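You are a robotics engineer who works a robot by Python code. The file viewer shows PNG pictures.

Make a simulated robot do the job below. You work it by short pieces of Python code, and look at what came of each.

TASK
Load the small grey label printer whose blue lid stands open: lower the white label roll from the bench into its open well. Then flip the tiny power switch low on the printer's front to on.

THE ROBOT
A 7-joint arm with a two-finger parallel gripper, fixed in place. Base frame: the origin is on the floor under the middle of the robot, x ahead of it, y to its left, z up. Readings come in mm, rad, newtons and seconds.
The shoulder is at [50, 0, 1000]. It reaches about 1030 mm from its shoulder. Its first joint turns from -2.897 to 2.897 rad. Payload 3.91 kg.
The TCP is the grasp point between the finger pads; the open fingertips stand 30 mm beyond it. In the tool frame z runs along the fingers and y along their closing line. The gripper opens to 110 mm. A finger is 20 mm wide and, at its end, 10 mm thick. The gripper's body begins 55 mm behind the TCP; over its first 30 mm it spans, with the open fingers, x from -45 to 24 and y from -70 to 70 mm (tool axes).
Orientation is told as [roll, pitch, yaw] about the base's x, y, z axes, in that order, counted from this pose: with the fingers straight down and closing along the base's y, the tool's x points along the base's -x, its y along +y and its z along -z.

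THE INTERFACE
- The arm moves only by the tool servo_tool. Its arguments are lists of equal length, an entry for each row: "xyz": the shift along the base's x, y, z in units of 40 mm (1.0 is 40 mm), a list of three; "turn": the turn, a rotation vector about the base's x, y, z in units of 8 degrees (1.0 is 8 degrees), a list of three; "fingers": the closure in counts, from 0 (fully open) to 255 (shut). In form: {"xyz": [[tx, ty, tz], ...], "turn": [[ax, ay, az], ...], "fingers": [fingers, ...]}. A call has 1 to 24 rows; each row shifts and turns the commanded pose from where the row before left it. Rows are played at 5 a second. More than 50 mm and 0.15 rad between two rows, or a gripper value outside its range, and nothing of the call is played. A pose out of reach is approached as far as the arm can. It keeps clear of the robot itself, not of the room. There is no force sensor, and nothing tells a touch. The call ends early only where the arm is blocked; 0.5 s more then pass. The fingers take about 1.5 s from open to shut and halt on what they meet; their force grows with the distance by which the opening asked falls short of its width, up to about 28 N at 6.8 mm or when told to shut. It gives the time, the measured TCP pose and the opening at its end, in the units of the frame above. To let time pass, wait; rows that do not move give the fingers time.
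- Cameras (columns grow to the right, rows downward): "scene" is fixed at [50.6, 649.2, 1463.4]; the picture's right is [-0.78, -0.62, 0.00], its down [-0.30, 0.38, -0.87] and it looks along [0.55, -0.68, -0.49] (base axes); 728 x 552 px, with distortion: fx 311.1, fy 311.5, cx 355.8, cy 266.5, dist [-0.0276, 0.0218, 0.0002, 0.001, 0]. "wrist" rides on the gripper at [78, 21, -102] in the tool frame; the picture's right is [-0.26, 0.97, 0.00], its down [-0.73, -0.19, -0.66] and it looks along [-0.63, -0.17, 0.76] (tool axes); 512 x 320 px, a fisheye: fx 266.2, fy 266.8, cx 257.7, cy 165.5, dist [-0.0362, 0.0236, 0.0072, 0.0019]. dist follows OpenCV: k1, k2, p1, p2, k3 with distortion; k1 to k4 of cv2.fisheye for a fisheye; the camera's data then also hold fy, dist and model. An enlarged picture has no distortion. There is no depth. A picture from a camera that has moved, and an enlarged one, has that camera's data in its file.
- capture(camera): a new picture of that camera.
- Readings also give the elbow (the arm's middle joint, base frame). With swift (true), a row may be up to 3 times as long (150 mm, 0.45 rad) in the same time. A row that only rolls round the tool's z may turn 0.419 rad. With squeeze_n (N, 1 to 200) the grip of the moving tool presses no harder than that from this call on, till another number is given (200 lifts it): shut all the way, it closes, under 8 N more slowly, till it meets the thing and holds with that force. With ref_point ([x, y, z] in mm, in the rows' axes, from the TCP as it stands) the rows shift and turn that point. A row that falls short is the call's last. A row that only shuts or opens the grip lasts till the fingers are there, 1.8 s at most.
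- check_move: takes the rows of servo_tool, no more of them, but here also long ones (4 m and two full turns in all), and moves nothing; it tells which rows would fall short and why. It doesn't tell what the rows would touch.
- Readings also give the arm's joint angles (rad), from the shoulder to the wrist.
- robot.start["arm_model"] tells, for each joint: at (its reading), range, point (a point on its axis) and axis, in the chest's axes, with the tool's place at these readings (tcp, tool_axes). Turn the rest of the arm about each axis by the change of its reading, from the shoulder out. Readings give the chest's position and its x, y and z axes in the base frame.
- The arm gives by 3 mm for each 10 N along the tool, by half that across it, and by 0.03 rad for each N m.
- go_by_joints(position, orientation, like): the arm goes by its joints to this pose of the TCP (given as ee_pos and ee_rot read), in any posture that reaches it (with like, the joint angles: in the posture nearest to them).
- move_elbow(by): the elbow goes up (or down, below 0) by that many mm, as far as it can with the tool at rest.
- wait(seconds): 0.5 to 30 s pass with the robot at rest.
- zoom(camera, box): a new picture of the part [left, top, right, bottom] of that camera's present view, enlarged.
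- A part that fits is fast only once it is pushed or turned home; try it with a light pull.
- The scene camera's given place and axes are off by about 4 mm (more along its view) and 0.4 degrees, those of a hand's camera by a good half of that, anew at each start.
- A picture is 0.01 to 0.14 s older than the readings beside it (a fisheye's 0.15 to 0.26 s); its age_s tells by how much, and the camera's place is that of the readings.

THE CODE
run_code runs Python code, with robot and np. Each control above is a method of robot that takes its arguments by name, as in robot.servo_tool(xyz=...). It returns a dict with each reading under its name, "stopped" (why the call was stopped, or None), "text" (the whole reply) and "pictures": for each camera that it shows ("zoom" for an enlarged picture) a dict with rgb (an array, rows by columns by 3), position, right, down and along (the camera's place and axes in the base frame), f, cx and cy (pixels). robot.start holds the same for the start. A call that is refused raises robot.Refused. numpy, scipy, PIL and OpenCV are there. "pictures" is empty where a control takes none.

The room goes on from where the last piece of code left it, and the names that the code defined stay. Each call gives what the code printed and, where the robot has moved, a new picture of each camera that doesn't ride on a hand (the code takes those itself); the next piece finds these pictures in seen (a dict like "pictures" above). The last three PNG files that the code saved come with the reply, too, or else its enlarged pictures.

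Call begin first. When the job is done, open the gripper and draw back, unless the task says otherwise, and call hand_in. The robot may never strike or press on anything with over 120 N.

Request:
begin()

```text
The code runs in /workdir/runs/start0.
time: 0.0
ee_pos: [369.1, 279.7, 1273.5]
ee_rot: [0.001, 0.0, 0.0]
opening: 109.8
joint angles: [-0.717, -0.033, 0.003, 1.559, 0.0, 1.614, 0.721]
elbow: [68.6, 16.8, 1420.9]
chest position: [0.3, -0.8, 999.6]
chest axes: [[1.0, -0.0002, 0.0], [0.0002, 1.0, 0.0], [0.0, 0.0, 1.0]]
at 0 s; pictures: scene
```

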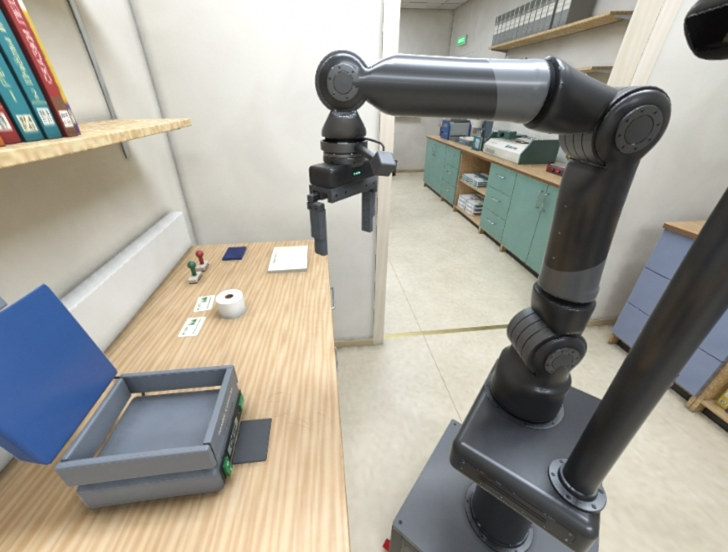

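```python
print({k:v for k,v in robot.start.items() if k not in('pictures',)})
from PIL import Image
r=robot.capture(camera='wrist')
p=r['pictures']['wrist']
print({k:v for k,v in p.items() if k!='rgb'})
Image.fromarray(p['rgb']).resize((1024,640),Image.LANCZOS).save('w.png')
r=robot.zoom(camera='scene',box=[0,270,300,520])
p=r['pictures']['zoom'];print({k:v for k,v in p.items() if k!='rgb'},p['rgb'].shape)
Image.fromarray(p['rgb']).save('z1.png')
r=robot.zoom(camera='scene',box=[160,230,330,350])
p=r['pictures']['zoom']
Image.fromarray(p['rgb']).save('z2.png')
```

```text
{'stopped': None, 'text': 'time: 0.0\nee_pos: [369.1, 279.7, 1273.5]\nee_rot: [0.001, 0.0, 0.0]\nopening: 109.8\njoint angles: [-0.717, -0.033, 0.003, 1.559, 0.0, 1.614, 0.721]\nelbow: [68.6, 16.8, 1420.9]\nchest position: [0.3, -0.8, 999.6]\nchest axes: [[1.0, -0.0002, 0.0], [0.0002, 1.0, 0.0], [0.0, 0.0, 1.0]]', 'time': 0.0, 'ee_pos': [369.1, 279.7, 1273.5], 'ee_rot': [0.001, 0.0, 0.0], 'opening': 109.8, 'joint angles': [-0.717, -0.033, 0.003, 1.559, 0.0, 1.614, 0.721], 'elbow': [68.6, 16.8, 1420.9], 'chest position': [0.3, -0.8, 999.6], 'chest axes': [[1.0, -0.0002, 0.0], [0.0002, 1.0, 0.0], [0.0, 0.0, 1.0]], 'arm_model': {'at': [-0.71716, -0.03246, 0.00384, 1.55928, 0.0, 1.61495, 0.72134], 'range': [[-2.86234, 2.86234], [-1.46608, 2.05949], [-2.56563, 2.56563], [0.03491, 2.56563], [-2.86234, 2.86234], [-2.00713, 2.00713], [-3.00197, 3.00197]], 'point': [[50.0, 0.0, -179.8], [50.0, 0.0, 0.2], [46.9, -2.7, 126.2], [69.4, 17.1, 421.3], [164.1, 100.4, 466.5], [368.3, 279.8, 478.5], [368.3, 279.8, 408.5]], 'axis': [[0.0, 0.0, -1.0], [-0.6572, 0.7537, 0.0], [-0.0245, -0.0214, 0.9995], [-0.6602, 0.7511, -0.0001], [0.7504, 0.6595, 0.044], [-0.6602, 0.7511, 0.0], [0.0, -0.0001, -1.0]], 'slides': [False, False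, False, False, False, False, False], 'tcp': [368.2, 279.7, 273.5], 'tool_axes': [[-1.0, 0.0003, 0.0], [0.0003, 1.0, -0.0001], [0.0, -0.0001, -1.0]]}}
{'position': array([ 290.3,  302.2, 1375. ]), 'right': array([ 2.577e-01,  9.663e-01, -2.000e-04]), 'down': array([ 0.7291, -0.1943,  0.6563]), 'along': array([ 0.634 , -0.1692, -0.7545]), 'f': 266.2, 'cx': 257.7, 'cy': 165.5, 'fy': 266.8, 'dist': array([-0.0362,  0.0236,  0.0072,  0.0019]), 'model': 'fisheye', 'age_s': 0.169}
{'position': array([  50.6,  649.2, 1463.4]), 'right': array([-0.781 , -0.6246,  0.    ]), 'down': array([-0.3044,  0.3806, -0.8732]), 'along': array([ 0.5454, -0.682 , -0.4873]), 'f': 678.4, 'cx': 813.6, 'cy': -7.6, 'age_s': 0.071} (549, 728, 3)
at 0 s; pictures: w.png, z1.png, z2.png
```

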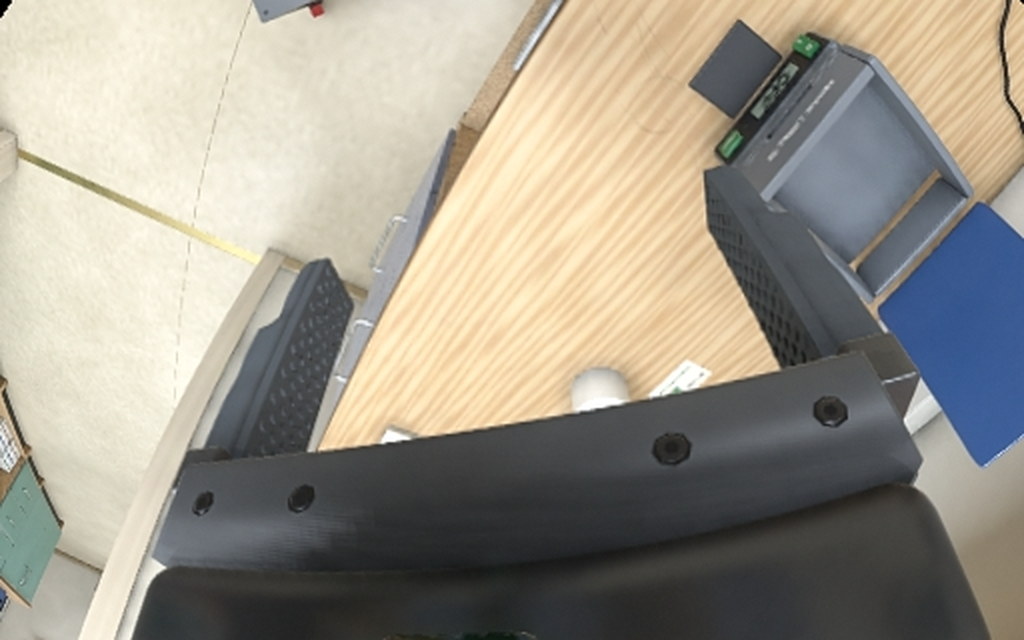

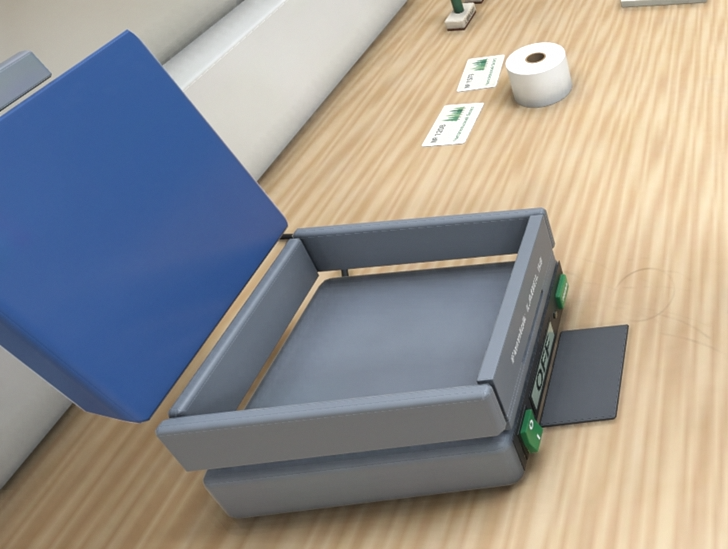

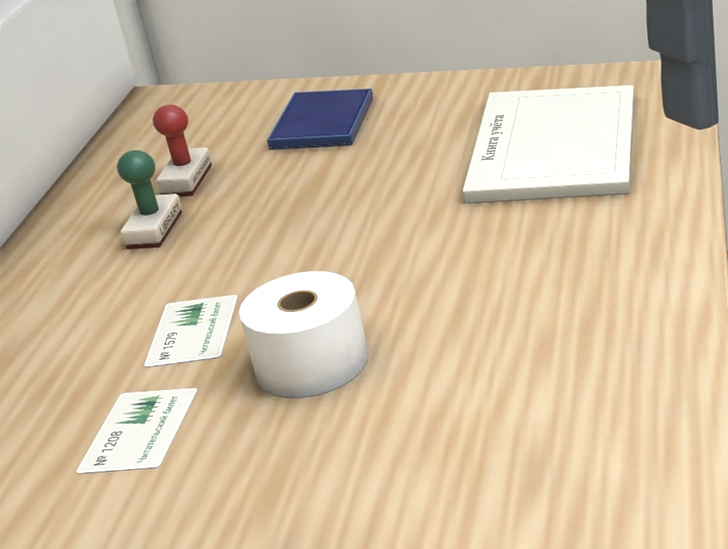

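```python
import cv2
from scipy.spatial.transform import Rotation as Rot
def ray(p,u,v):
    fx=p['f'];fy=p.get('fy',fx)
    K=np.array([[fx,0,p['cx']],[0,fy,p['cy']],[0,0,1.]])
    pt=np.array([[[u,v]]],float)
    if 'dist' in p and p['dist'] is not None:
        if p.get('model')=='fisheye':
            xd=(u-p['cx'])/fx; yd=(v-p['cy'])/fy; td=np.hypot(xd,yd); k=p['dist']; t=td
            for i in range(30):
                t=td/(1+k[0]*t**2+k[1]*t**4+k[2]*t**6+k[3]*t**8)
            s=np.sin(t)/max(td,1e-9)
            d=p['right']*xd*s+p['down']*yd*s+p['along']*np.cos(t)
            return np.array(p['position'],float),d/np.linalg.norm(d)
        x,y=cv2.undistortPoints(pt,K,np.array(p['dist'],float))[0,0]
    else:
        x=(u-p['cx'])/fx;y=(v-p['cy'])/fy
    d=p['right']*x+p['down']*y+p['along']
    return np.array(p['position'],float),d/np.linalg.norm(d)
def proj(p,P):
    q=np.array(P,float)-p['position']; c=np.array([q@p['right'],q@p['down'],q@p['along']])
    fx=p['f'];fy=p.get('fy',fx)
    if 'dist' in p and p['dist'] is not None:
        k=p['dist']
        if p.get('model')=='fisheye':
            r=np.hypot(c[0],c[1]);t=np.arctan2(r,c[2]);td=t*(1+k[0]*t**2+k[1]*t**4+k[2]*t**6+k[3]*t**8)
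            return np.array([p['cx']+fx*td*c[0]/r,p['cy']+fy*td*c[1]/r])
        K=np.array([[fx,0,p['cx']],[0,fy,p['cy']],[0,0,1.]])
        return cv2.projectPoints(c[None],np.zeros(3),np.zeros(3),K,np.array(k,float))[0][0,0]
    return np.array([p['cx']+fx*c[0]/c[2],p['cy']+fy*c[1]/c[2]])
def tri(*rays):
    A=np.zeros((3,3));b=np.zeros(3)
    for o,d in rays:
        M=np.eye(3)-np.outer(d,d);A+=M;b+=M@o
    P=np.linalg.solve(A,b)
    return P.round(1),[round(float(np.linalg.norm(np.cross(P-o,d))),1) for o,d in rays]
def onz(rr,z):
    o,d=rr; return (o+d*(z-o[2])/d[2]).round(1)
w0=robot.capture(camera='wrist')['pictures']['wrist']
s0=robot.capture(camera='scene')['pictures']['scene']
z1=robot.zoom(camera='scene',box=[0,270,300,520])['pictures']['zoom']
z2=robot.zoom(camera='scene',box=[160,230,330,350])['pictures']['zoom']
print('tray corner a',tri(ray(w0,739/2,19/2),ray(z1,617,418)))
print('tray corner b',tri(ray(w0,691/2,85/2),ray(z1,628,325)))
print('rocker',tri(ray(w0,806/2,45/2),ray(z1,531,431)))
print('btn',tri(ray(w0,731/2,143/2),ray(z1,561,291)))
print('wall far back',tri(ray(w0,872/2,298/2),ray(z1,294,232)))
print('wall near back',tri(ray(w0,972/2,195/2),ray(z1,160,425)))
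print('wall near front',tri(ray(w0,868/2,58/2),ray(z1,490,390)))
print('card',tri(ray(w0,693/2,360/2),ray(z2,160,467)))
```

```text
tray corner a (array([388.5, 498.1, 864.3]), [1.7, 1.7])
tray corner b (array([450.5, 437.9, 865.8]), [1.7, 1.7])
rocker (array([414.5, 554.8, 896.9]), [0.8, 0.8])
btn (array([509. , 465.6, 895.2]), [0.5, 0.5])
wall far back (array([675.8, 607.3, 982.5]), [0.6, 0.6])
wall near back (array([558.1, 724.1, 984.8]), [1.1, 1.1])
wall near front (array([407.6, 571.7, 981.7]), [0.3, 0.3])
card (array([818.7, 409.8, 873.6]), [4.5, 4.5])
at 0 s; pictures: 007_zoom.png, 008_zoom.png
```

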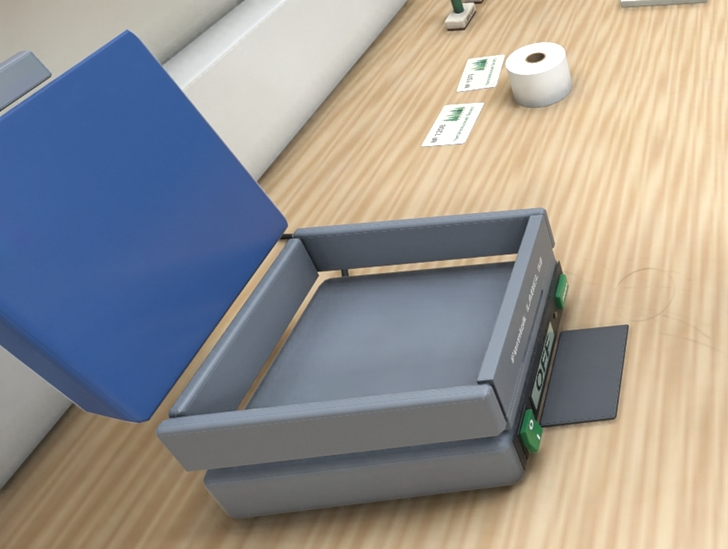

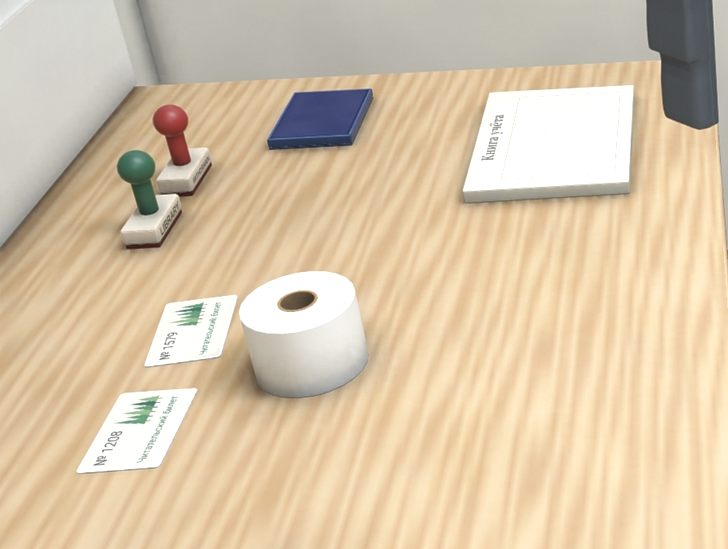

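```python
for z in (860,):
    print('bottom front',onz(ray(z2,305,397),z),onz(ray(z2,257,383),z),onz(ray(z2,368,358),z))
for z in (900,910,920):
    print(z,[onz(ray(z2,*uv),z) for uv in [(297,300),(239,316),(356,289),(290,333),(305,271)]])
for nm,uv in dict(edge1=(329,256),edge2=(349,550),cornerback=(190,245),card1=(190,326),card2=(204,303),stamp=(193,280),book=(288,258)).items():
    print(nm,onz(ray(s0,*uv),860))
print('lid top', tri(ray(w0,983/2,465/2),ray(z1,130,31)))
print(robot.check_move(xyz=[[400/40,0,-150/40]],turn=[[0,0,0]],fingers=[0])['text'])
```

```text
bottom front [819.7 302.1 860. ] [861.7 315.  860. ] [824.3 246.6 860. ]
900 [array([876.5, 264.7, 900. ]), array([891.2, 302.8, 900. ]), array([854.7, 228.5, 900. ]), array([842.7, 291.1, 900. ]), array([907.3, 238.8, 900. ])]
910 [array([861.8, 271.5, 910. ]), array([876.2, 309. , 910. ]), array([840.5, 236. , 910. ]), array([828.6, 297.4, 910. ]), array([892.1, 246.1, 910. ])]
920 [array([847.2, 278.3, 920. ]), array([861.3, 315.1, 920. ]), array([826.2, 243.5, 920. ]), array([814.6, 303.8, 920. ]), array([876.9, 253.4, 920. ])]
edge1 [ 871.6 -195.6  860. ]
edge2 [183.8 499.8 860. ]
cornerback [1445.6  121.6  860. ]
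card1 [885.3 397.7 860. ]
card2 [963.8 311.7 860. ]
stamp [1134.8  263.2  860. ]
book [993.6 -74.8 860. ]
lid top (array([ 702.5,  633.9, 1199. ]), [1.7, 1.7])
would fall short: row 1 (row 1: the arm is stretched; short by 21.0 mm and 0.0 rad; no clear posture reaches the last pose from here; it does with the tool turned by [0.367, -0.367, 0.0] rad about the base axes)
at 0 s; pictures: scene
```

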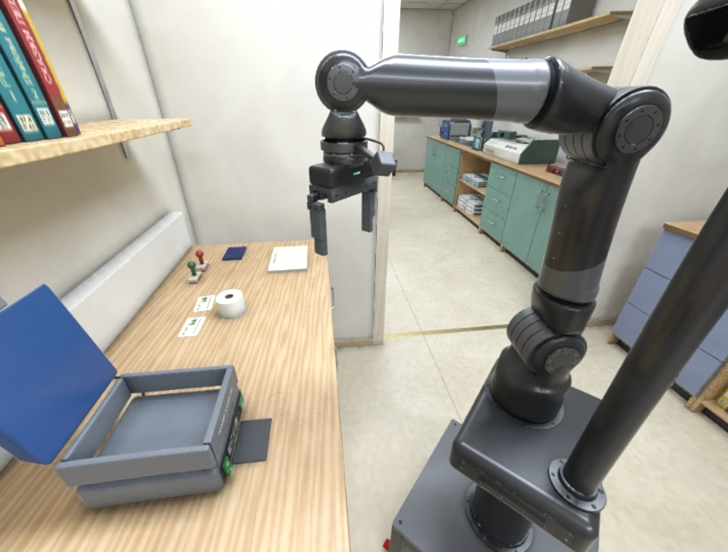

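```python
R0=np.diag([-1.,1,-1])
def rpy2R(r): return Rot.from_euler('xyz',r).as_matrix()@R0
def R2rpy(R): return Rot.from_matrix(R@R0.T).as_euler('xyz')
state={'p':np.array(robot.start['ee_pos']),'R':rpy2R(robot.start['ee_rot']),'f':0}
def upd(r):
    state['p']=np.array(r['ee_pos']);state['R']=rpy2R(r['ee_rot']);state['r']=r
def show(r): print('t',r['time'],'pos',r['ee_pos'],'rot',r['ee_rot'],'open',r['opening'],'q',r['joint angles'],'elbow',r['elbow'],'stopped',r['stopped'])
def rows(p,R,step=25,astep=0.08,p0=None,Rs=None):
    p0=state['p'] if p0 is None else p0; Rs=state['R'] if Rs is None else Rs
    d=np.array(p,float)-p0; rv=Rot.from_matrix(R@Rs.T).as_rotvec()
    n=int(max(1,np.ceil(np.linalg.norm(d)/step),np.ceil(np.linalg.norm(rv)/astep)))
    return [list(d/n/40)]*n,[list(np.degrees(rv)/n/8)]*n
def chk(p,R):
    x,t=rows(p,R,step=60,astep=0.2)
    print(robot.check_move(xyz=x,turn=t,fingers=[state['f']]*len(x))['text'])
def go(p,R=None,step=25,astep=0.08,f=None,quiet=False,**kw):
    R=state['R'] if R is None else R
    if f is not None: state['f']=f
    x,t=rows(p,R,step,astep)
    for i in range(0,len(x),24):
        r=robot.servo_tool(xyz=x[i:i+24],turn=t[i:i+24],fingers=[state['f']]*len(x[i:i+24]),**kw)
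        upd(r)
        if r['stopped']: break
    if not quiet or r['stopped']: show(r)
    return r
def grip(f,n=1,**kw):
    state['f']=f
    r=robot.servo_tool(xyz=[[0,0,0]]*n,turn=[[0,0,0]]*n,fingers=[f]*n,**kw);upd(r);show(r);return r
def cap(cam='wrist',name=None,s=2):
    p=robot.capture(camera=cam)['pictures'][cam]
    if name: Image.fromarray(p['rgb']).resize((p['rgb'].shape[1]*s,p['rgb'].shape[0]*s),Image.LANCZOS).save(name)
    return p
def zm(cam,box,name=None):
    p=robot.zoom(camera=cam,box=[int(b) for b in box])['pictures']['zoom']
    if name: Image.fromarray(p['rgb']).save(name)
    return p
def Rtool(yaw,tilt=0):
    # tilt>0: fingers lean towards the heading yaw
    return Rot.from_euler('z',yaw,degrees=True).as_matrix()@Rot.from_euler('y',-tilt,degrees=True).as_matrix()@R0
nb=np.array([0.711,0.703,0]);eb=np.array([0.703,-0.711,0]);ez=np.array([0,0,1.])
# shelf
for uv in [(0,150),(190,120),(120,119)]:
    o,d=ray(s0,*uv); print(uv,[( (o+d*(n-o@nb)/(d@nb)).round()) for n in (850,900,1113)])
print(Rtool(45,20)[:,2])
P=np.array([461,510,0])-nb*130+ez*1080
chk(P,Rtool(45))
```

```text
(0, 150) [array([ 592.,  610., 1407.]), array([ 668.,  605., 1399.]), array([ 990.,  582., 1366.])]
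(190, 120) [array([ 997.,  201., 1402.]), array([1129.,  138., 1393.]), array([1693., -129., 1356.])]
(120, 119) [array([ 765.,  436., 1425.]), array([ 865.,  406., 1419.]), array([1290.,  279., 1396.])]
[ 0.24184476  0.24184476 -0.93969262]
every row is in reach
at 0 s; pictures: scene
```

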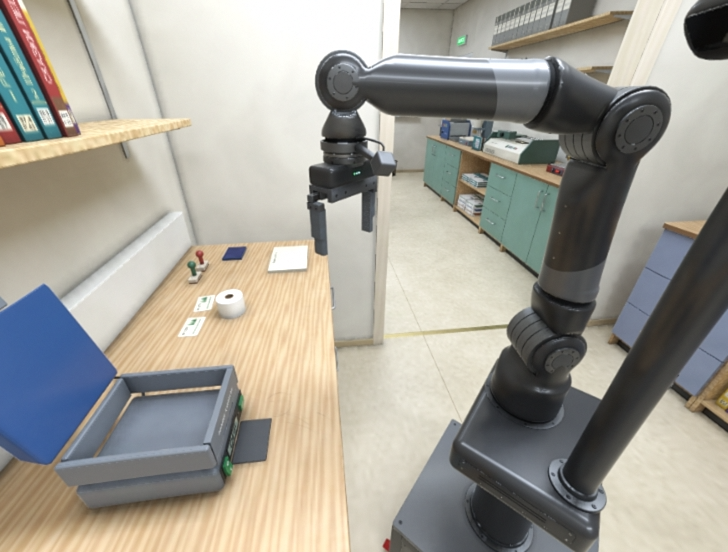

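```python
go(P,Rtool(45))
w1=cap('wrist','w.png')
print(w1['position'],proj(w1,[414,555,897]),proj(w1,[509,465,895]))
```

```text
t 2.5 pos [367.7, 419.3, 1078.5] rot [-0.004, 0.0, 0.788] open 109.8 q [-0.798, 0.246, 0.15, 1.712, -0.042, 1.185, 0.173] elbow [144.5, 105.3, 1397.8] stopped None
[ 296.4  380.  1181.1] [328.21262727 132.23079268] [233.73323618 152.80611535]
at 2 s; pictures: scene, w.png
```

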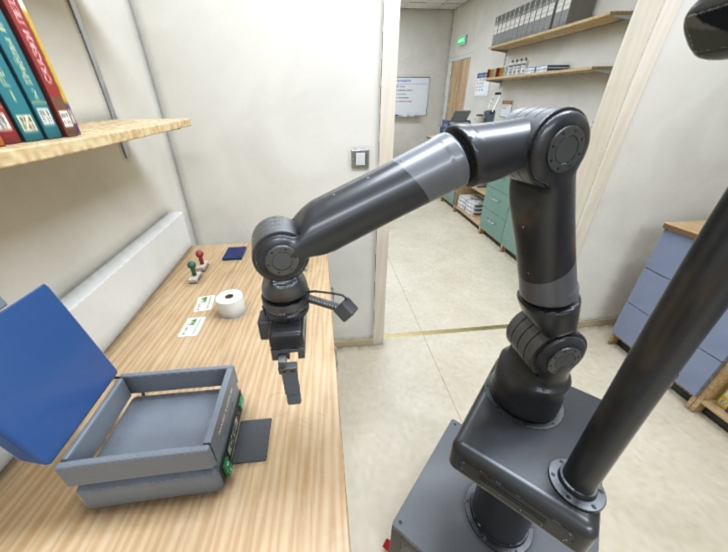

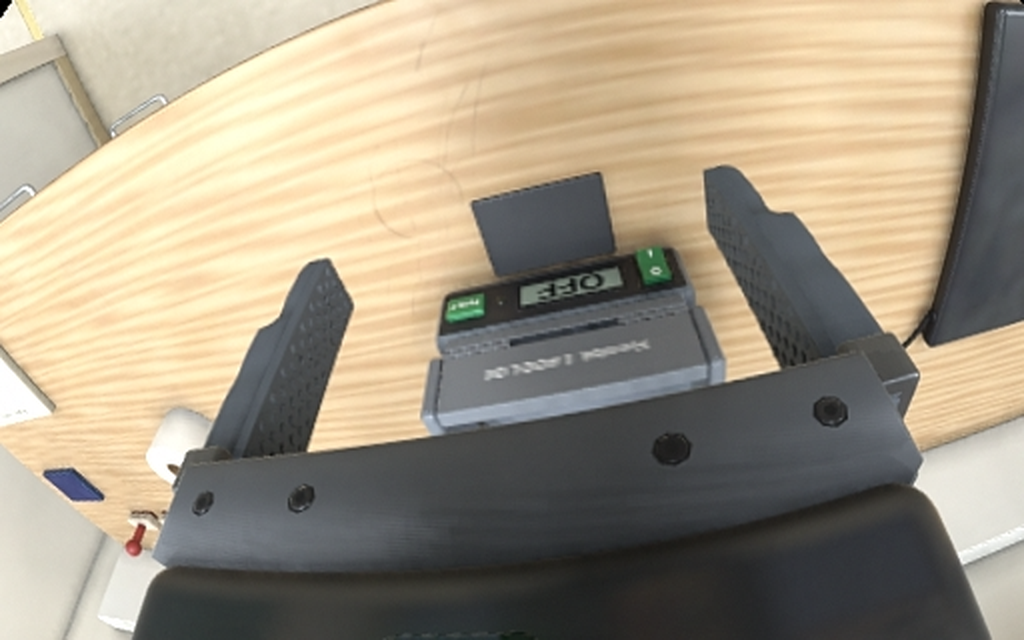

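```python
a1=zm('wrist',[205,105,375,215]); Image.fromarray(a1['rgb'][::-1,::-1]).save('a.png'); print(a1['rgb'].shape)
a2=zm('wrist',[295,110,360,155],'b.png')
a3=zm('scene',[180,400,300,490],'c.png')
```

```text
(512, 512, 3)
at 2 s; pictures: a.png, b.png, c.png
```

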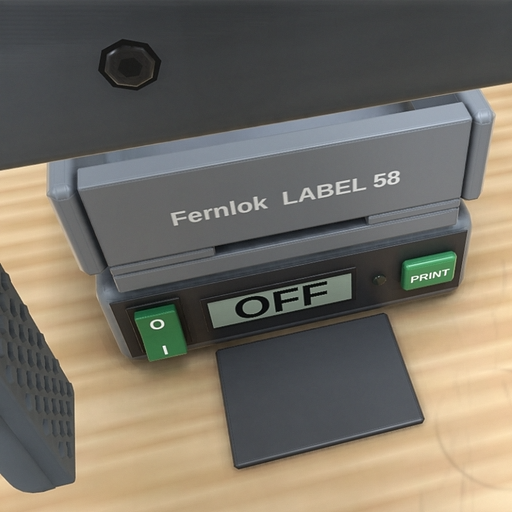

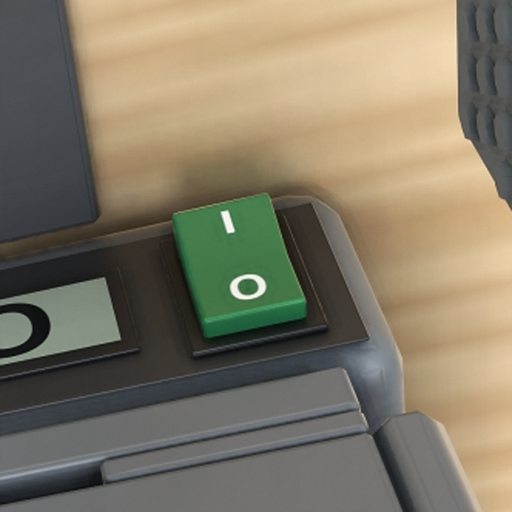

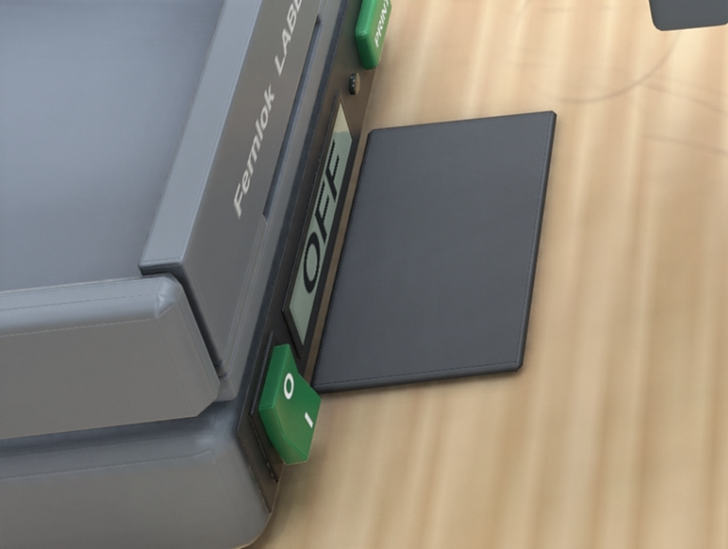

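```python
print('floor far back',tri(ray(w0,853/2,262/2),ray(z1,324,279)))
print('O',tri(ray(a2,248,287),ray(a3,289,386)))
print('I',tri(ray(a2,228,222),ray(a3,309,420)))
print('tray',tri(ray(a1,511-234,511-468),ray(a3,522,368)),tri(ray(a1,511-424,511-420),ray(a3,555,112)))
rollc=np.array([852,277,0.])
yawr=np.degrees(np.arctan2(277,802));print(yawr)
hr=np.array([np.cos(np.radians(yawr)),np.sin(np.radians(yawr)),0])
Rr=Rtool(yawr,20)
chk(rollc+ez*895,Rr)
P1=rollc-hr*70+ez*1060
go([480,380,1110],Rtool(35,5))
go(P1,Rr)
w2=cap('wrist','w.png')
```

```text
floor far back (array([660.5, 605.6, 931.7]), [0.7, 0.7])
O (array([413.9, 553.1, 904.7]), [1.1, 1.1])
I (array([412.3, 551.7, 886.8]), [1.1, 1.1])
tray (array([388.9, 497.9, 863.4]), [1.2, 1.2]) (array([453.2, 435.7, 861.4]), [1.5, 1.5])
19.054223106561043
every row is in reach
t 4.0 pos [479.6, 379.3, 1108.8] rot [0.0, -0.086, 0.606] open 109.8 q [-0.67, 0.297, 0.07, 1.559, -0.035, 1.201, 0.141] elbow [173.0, 103.5, 1388.0] stopped None
t 7.3 pos [786.9, 255.1, 1061.1] rot [0.001, -0.351, 0.334] open 109.8 q [-0.361, 0.726, -0.056, 1.028, 0.049, 1.04, -0.024] elbow [338.8, 105.8, 1287.0] stopped None
at 7 s; pictures: scene, w.png
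```

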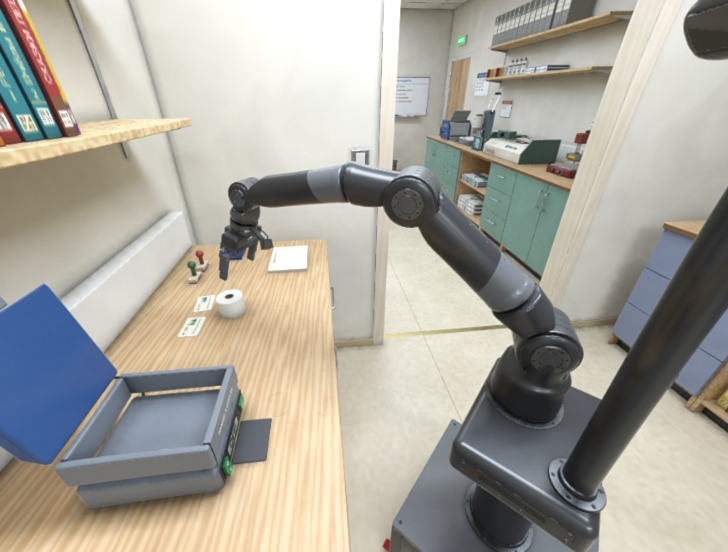

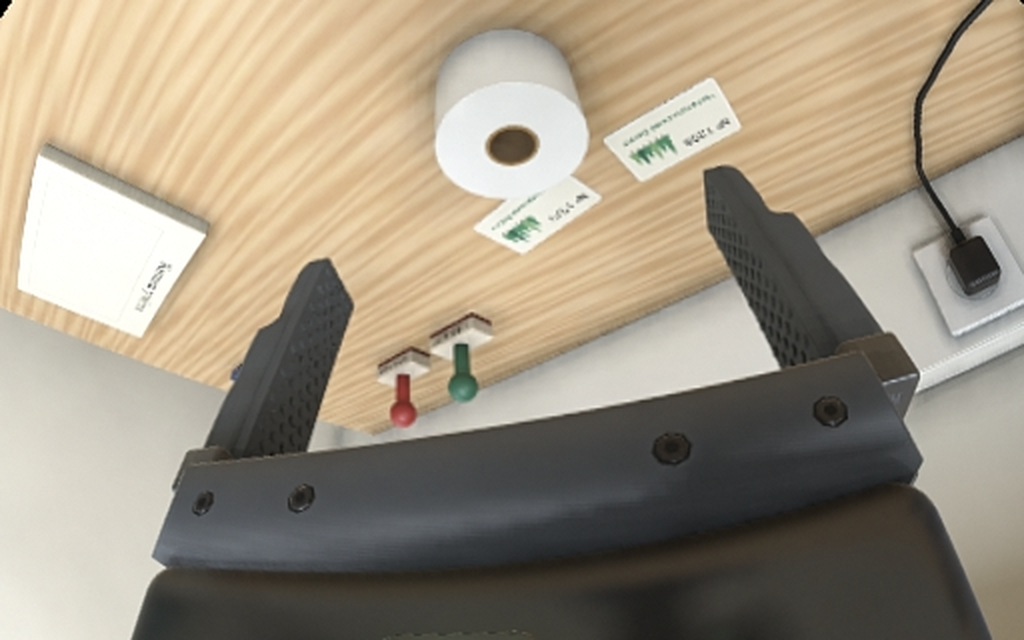

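```python
b1=zm('wrist',[200,5,312,110],'a.png')
b2=zm('scene',[170,275,270,345],'b.png')
```

```text
at 7 s; pictures: a.png, b.png
```

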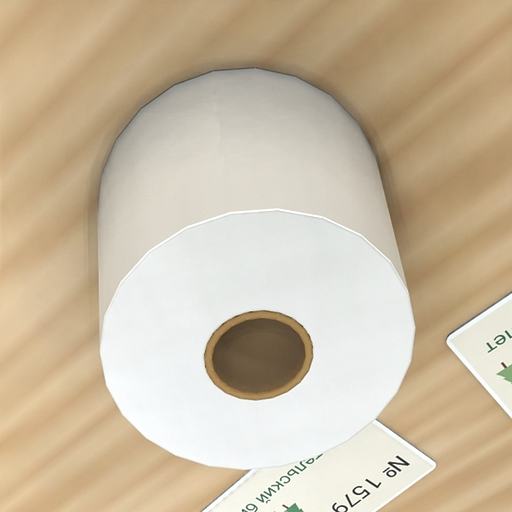

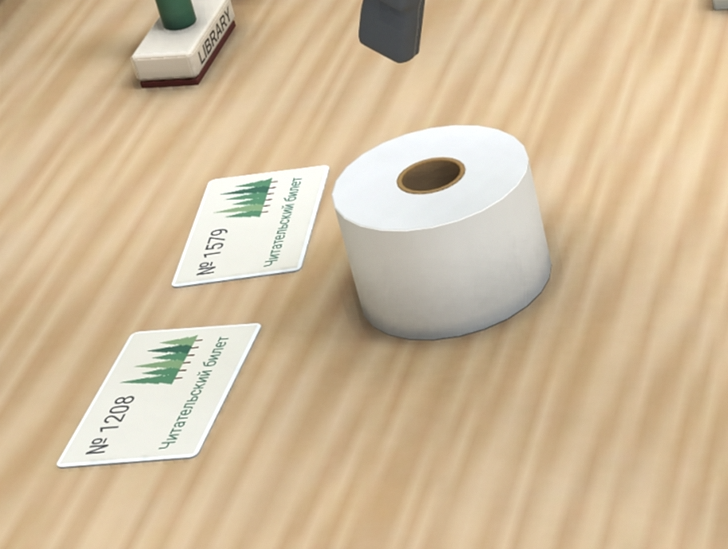

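```python
C,e=tri(ray(b1,259,355),ray(b2,431,175));print(C,e)
print('card corner',tri(ray(b1,437,465),ray(b2,172,286)),tri(ray(b1,446,339),ray(b2,261,323)))
def fitc(pts):
    pts=np.array(pts)[:,:2];A=np.c_[2*pts,np.ones(len(pts))];s=np.linalg.lstsq(A,(pts**2).sum(1),rcond=None)[0]
    return s[:2].round(1),round(2*np.sqrt(s[2]+s[0]**2+s[1]**2),1)
top=[(100,352),(118,288),(190,226),(277,209),(360,235),(408,291),(415,330),(398,392),(340,448),(250,468),(170,453),(107,390)]
for z in (C[2],916,920): print(z,fitc([onz(ray(b1,*uv),z) for uv in top]))
bot=[(101,177),(140,110),(175,85),(215,71),(255,68),(297,77),(332,96),(360,126),(378,162)]
for z in (856,860,864): print(z,fitc([onz(ray(b1,*uv),z) for uv in bot]))
```

```text
[859.1 273.3 912.2] [1.1, 1.1]
card corner (array([956. , 354.2, 855.5]), [2.2, 2.2]) (array([898.5, 343.5, 856. ]), [1.7, 1.7])
912.2 (array([861. , 273.9]), np.float64(83.0))
916 (array([857.8, 273.4]), np.float64(81.6))
920 (array([854.4, 272.7]), np.float64(80.1))
856 (array([859. , 273.5]), np.float64(82.0))
860 (array([856.4, 273. ]), np.float64(80.9))
864 (array([853.6, 272.5]), np.float64(79.5))
at 7 s; pictures: none, as the robot has not moved
```

```python
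rollc=np.array([857,273,0.])
zt=Rr[:,2]
G=rollc+ez*899
go(G-zt*70,Rr)
w3=cap('wrist','w.png')
c1=zm('wrist',[165,30,365,200],'a.png')
c2=zm('scene',[170,245,290,335],'b.png')
```

```text
t 8.7 pos [833.6, 265.9, 966.0] rot [0.001, -0.351, 0.334] open 109.8 q [-0.346, 0.929, -0.047, 0.895, 0.051, 0.969, -0.031] elbow [389.9, 121.1, 1220.2] stopped None
at 9 s; pictures: scene, w.png, a.png, b.png
```

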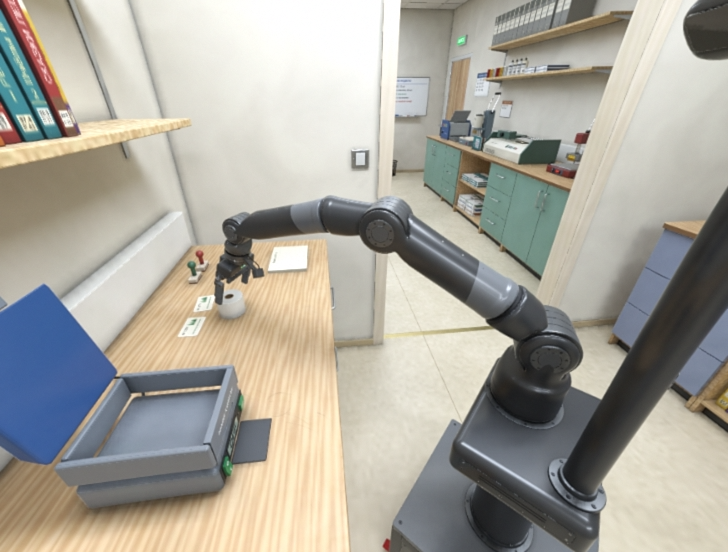

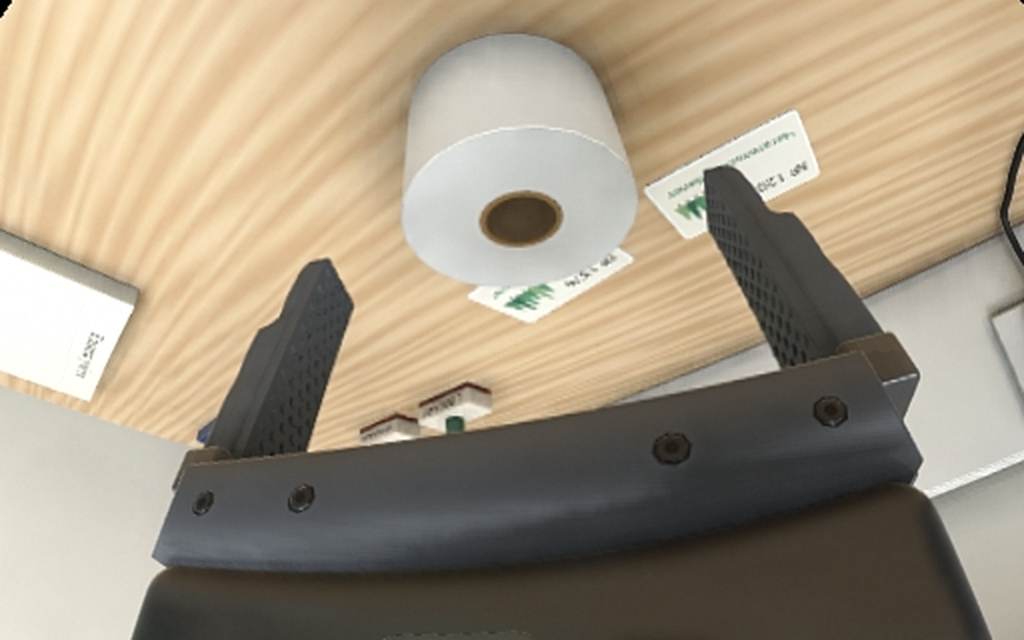

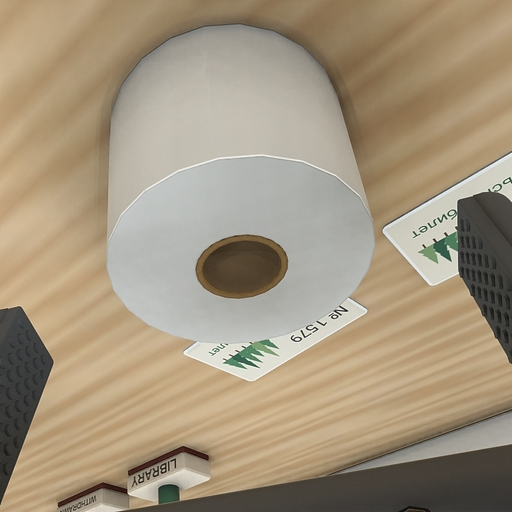

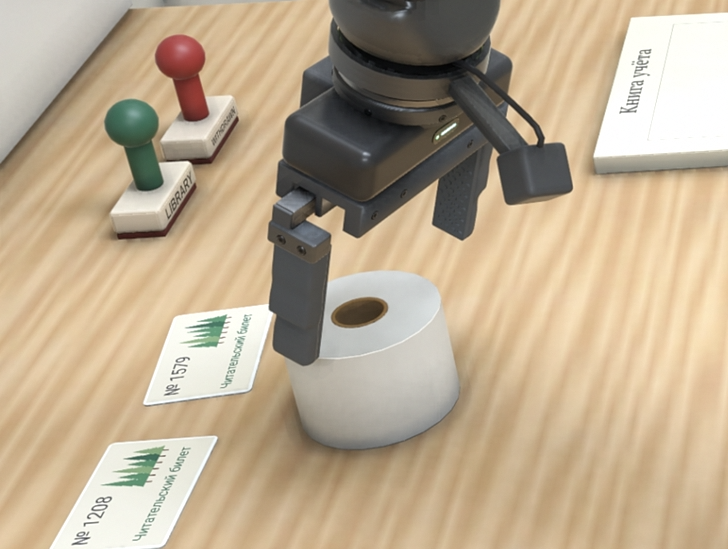

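```python
print(tri(ray(c1,241.5,266),ray(b1,259,355)),tri(ray(c1,241.5,266),ray(c2,360,312)))
print(tri(ray(c1,368,311),ray(b1,437,465)),tri(ray(c1,382,230),ray(b1,446,339)))
def T(v): return state['p']+state['R']@np.array(v,float)
for v in [(10,55,30),(-10,55,30),(10,65,30),(-10,65,30),(10,-55,30),(-10,-55,30)]:
    print(v,proj(c2,T(v)).round(),proj(c1,T(v)).round(),(2*proj(w3,T(v))).round())
top=[(107,243),(121,212),(145,188),(180,169),(221,157),(264,155),(302,161),(335,175),(359,195),(372,221),(374,247),(350,297),(300,330),(235,343),(165,332),(120,298)]
for z in (912,916,920): print(z,fitc([onz(ray(c1,*uv),z) for uv in top]))
```

```text
(array([860.8, 274.8, 911.6]), [0.8, 0.8]) (array([855.9, 274.5, 914.4]), [1.1, 1.1])
(array([956.1, 355.3, 857.6]), [0.9, 0.9]) (array([895.1, 342.8, 861.8]), [0.6, 0.6])
(10, 55, 30) [314. 345.] [447. 210.] [696. 178.]
(-10, 55, 30) [279. 326.] [449. 282.] [701. 237.]
(10, 65, 30) [300. 357.] [491. 200.] [729. 172.]
(-10, 65, 30) [265. 338.] [489. 273.] [732. 231.]
(10, -55, 30) [457. 231.] [ 27. 311.] [334. 262.]
(-10, -55, 30) [425. 214.] [ 60. 367.] [360. 311.]
912 (array([860.9, 275.5]), np.float64(83.4))
916 (array([856.4, 274.7]), np.float64(80.7))
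920 (array([852. , 273.9]), np.float64(78.0))
at 9 s; pictures: none, as the robot has not moved
```

```python
rollc=np.array([856.5,274.5,0.])
G=rollc+ez*899-hr*3
go(G,Rr,step=12)
w4=cap('wrist','w.png')
c2=zm('scene',[180,255,290,335],'b.png')
```

```text
t 10.4 pos [854.5, 271.6, 897.2] rot [0.001, -0.35, 0.333] open 109.8 q [-0.342, 1.052, -0.042, 0.826, 0.051, 0.913, -0.03] elbow [413.2, 129.3, 1168.7] stopped None
at 10 s; pictures: scene, w.png, b.png
```

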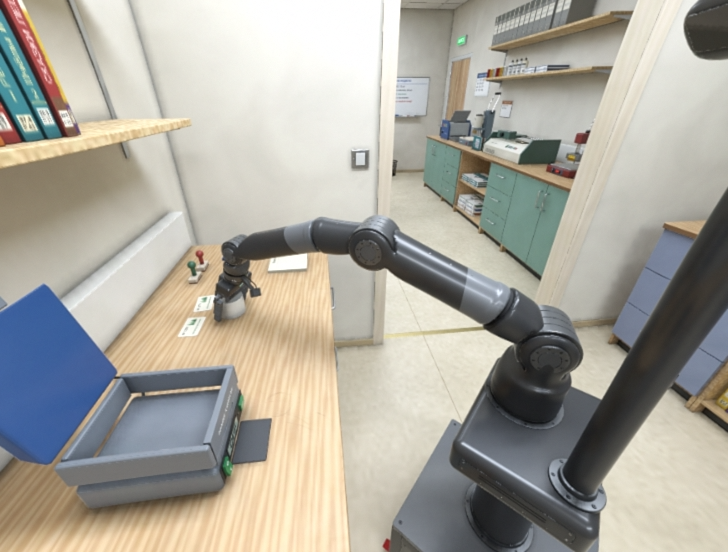

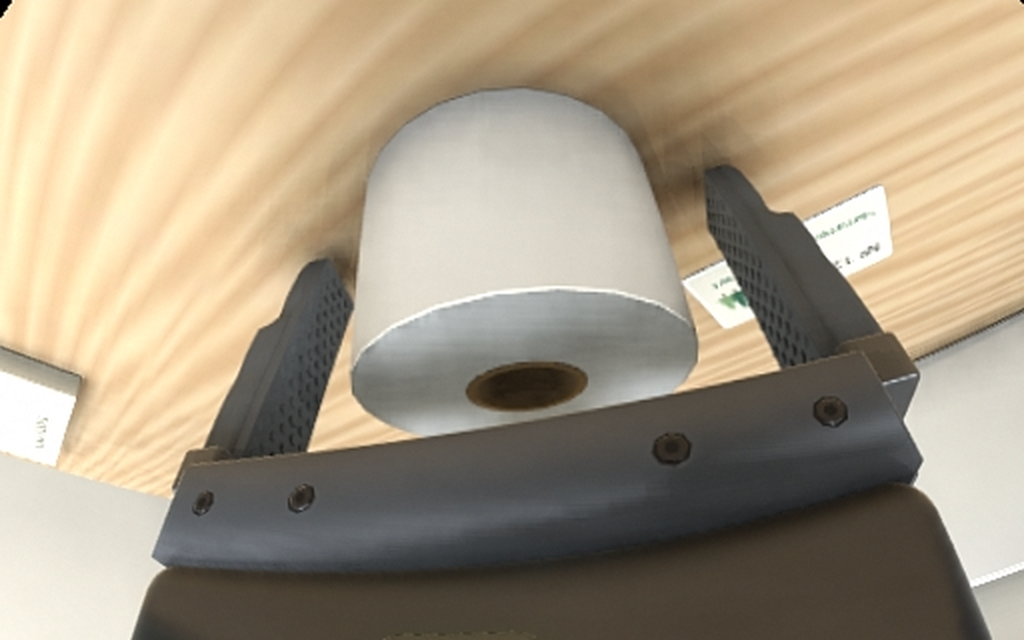

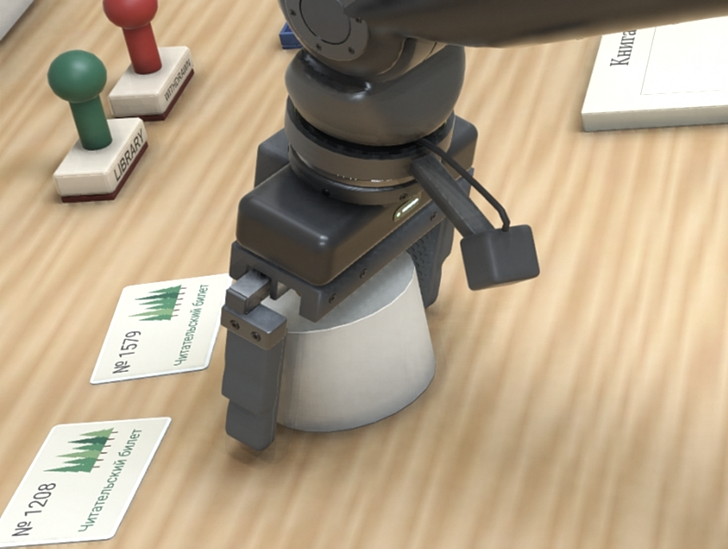

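```python
grip(255,squeeze_n=25)
r=robot.wait(seconds=0.6);upd(r);show(r)
zgrasp=state['p'][2]
w5=cap('wrist','a.png')
go(state['p']+ez*40,Rr,step=10)
w6=cap('wrist','w.png')
c2=zm('scene',[180,245,290,335],'b.png')
```

```text
t 12.2 pos [854.5, 272.2, 897.2] rot [-0.001, -0.345, 0.334] open 79.6 q [-0.344, 1.058, -0.044, 0.815, 0.051, 0.923, -0.028] elbow [414.0, 127.1, 1172.3] stopped None
t 12.8 pos [854.0, 271.9, 897.8] rot [-0.001, -0.345, 0.334] open 79.6 q [-0.344, 1.058, -0.044, 0.813, 0.051, 0.927, -0.028] elbow [414.0, 127.1, 1172.3] stopped None
t 14.6 pos [853.6, 272.0, 936.8] rot [-0.001, -0.345, 0.334] open 79.6 q [-0.342, 1.03, -0.044, 0.768, 0.047, 0.998, -0.026] elbow [408.4, 128.4, 1182.3] stopped None
at 15 s; pictures: scene, a.png, w.png, b.png
```

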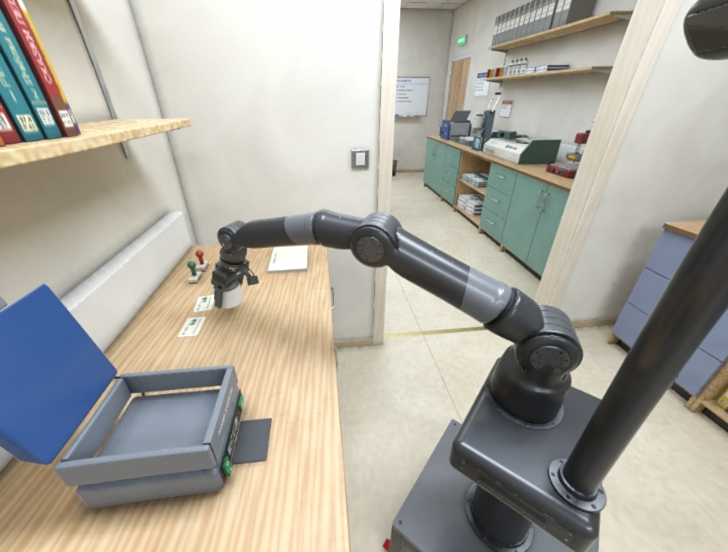

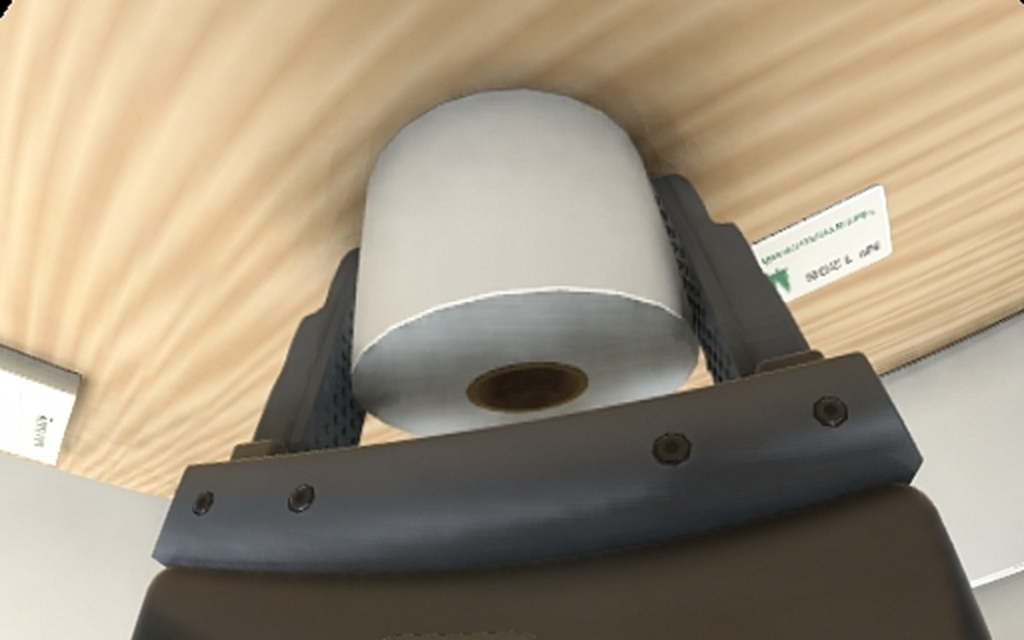

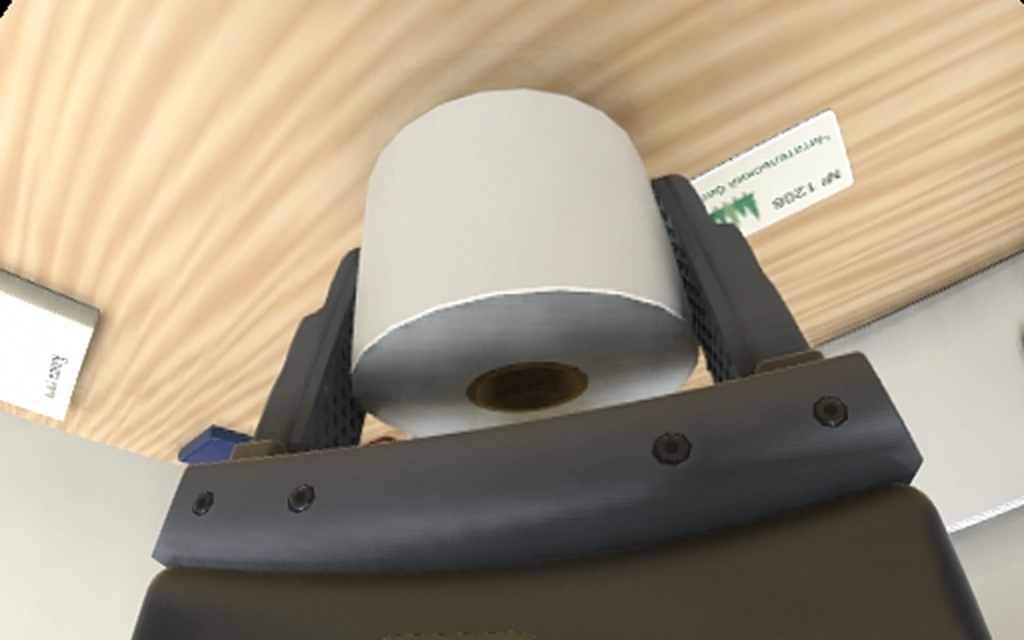

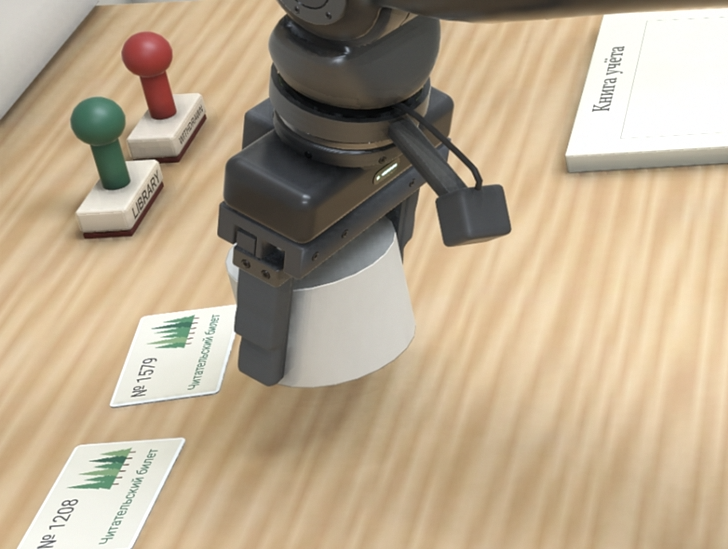

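```python
go(np.array([830,275,1080.]),Rr,step=20)
W=np.array([541.7,589.5,0])
Rw=Rtool(44.7,20)
go(W-nb*10+ez*1080,Rw,step=20)
w7=cap('wrist','w.png')
c3=zm('scene',[20,280,290,520],'b.png')
```

```text
t 16.7 pos [830.4, 275.6, 1081.6] rot [0.001, -0.35, 0.329] open 79.6 q [-0.356, 0.92, -0.045, 0.625, 0.037, 1.248, 0.0] elbow [387.0, 122.5, 1224.1] stopped None
t 21.4 pos [535.2, 582.1, 1078.4] rot [0.008, -0.353, 0.776] open 79.6 q [-0.866, 0.653, 0.035, 1.112, -0.063, 1.025, 0.134] elbow [235.3, 219.1, 1308.5] stopped None
at 21 s; pictures: scene, w.png, b.png
```

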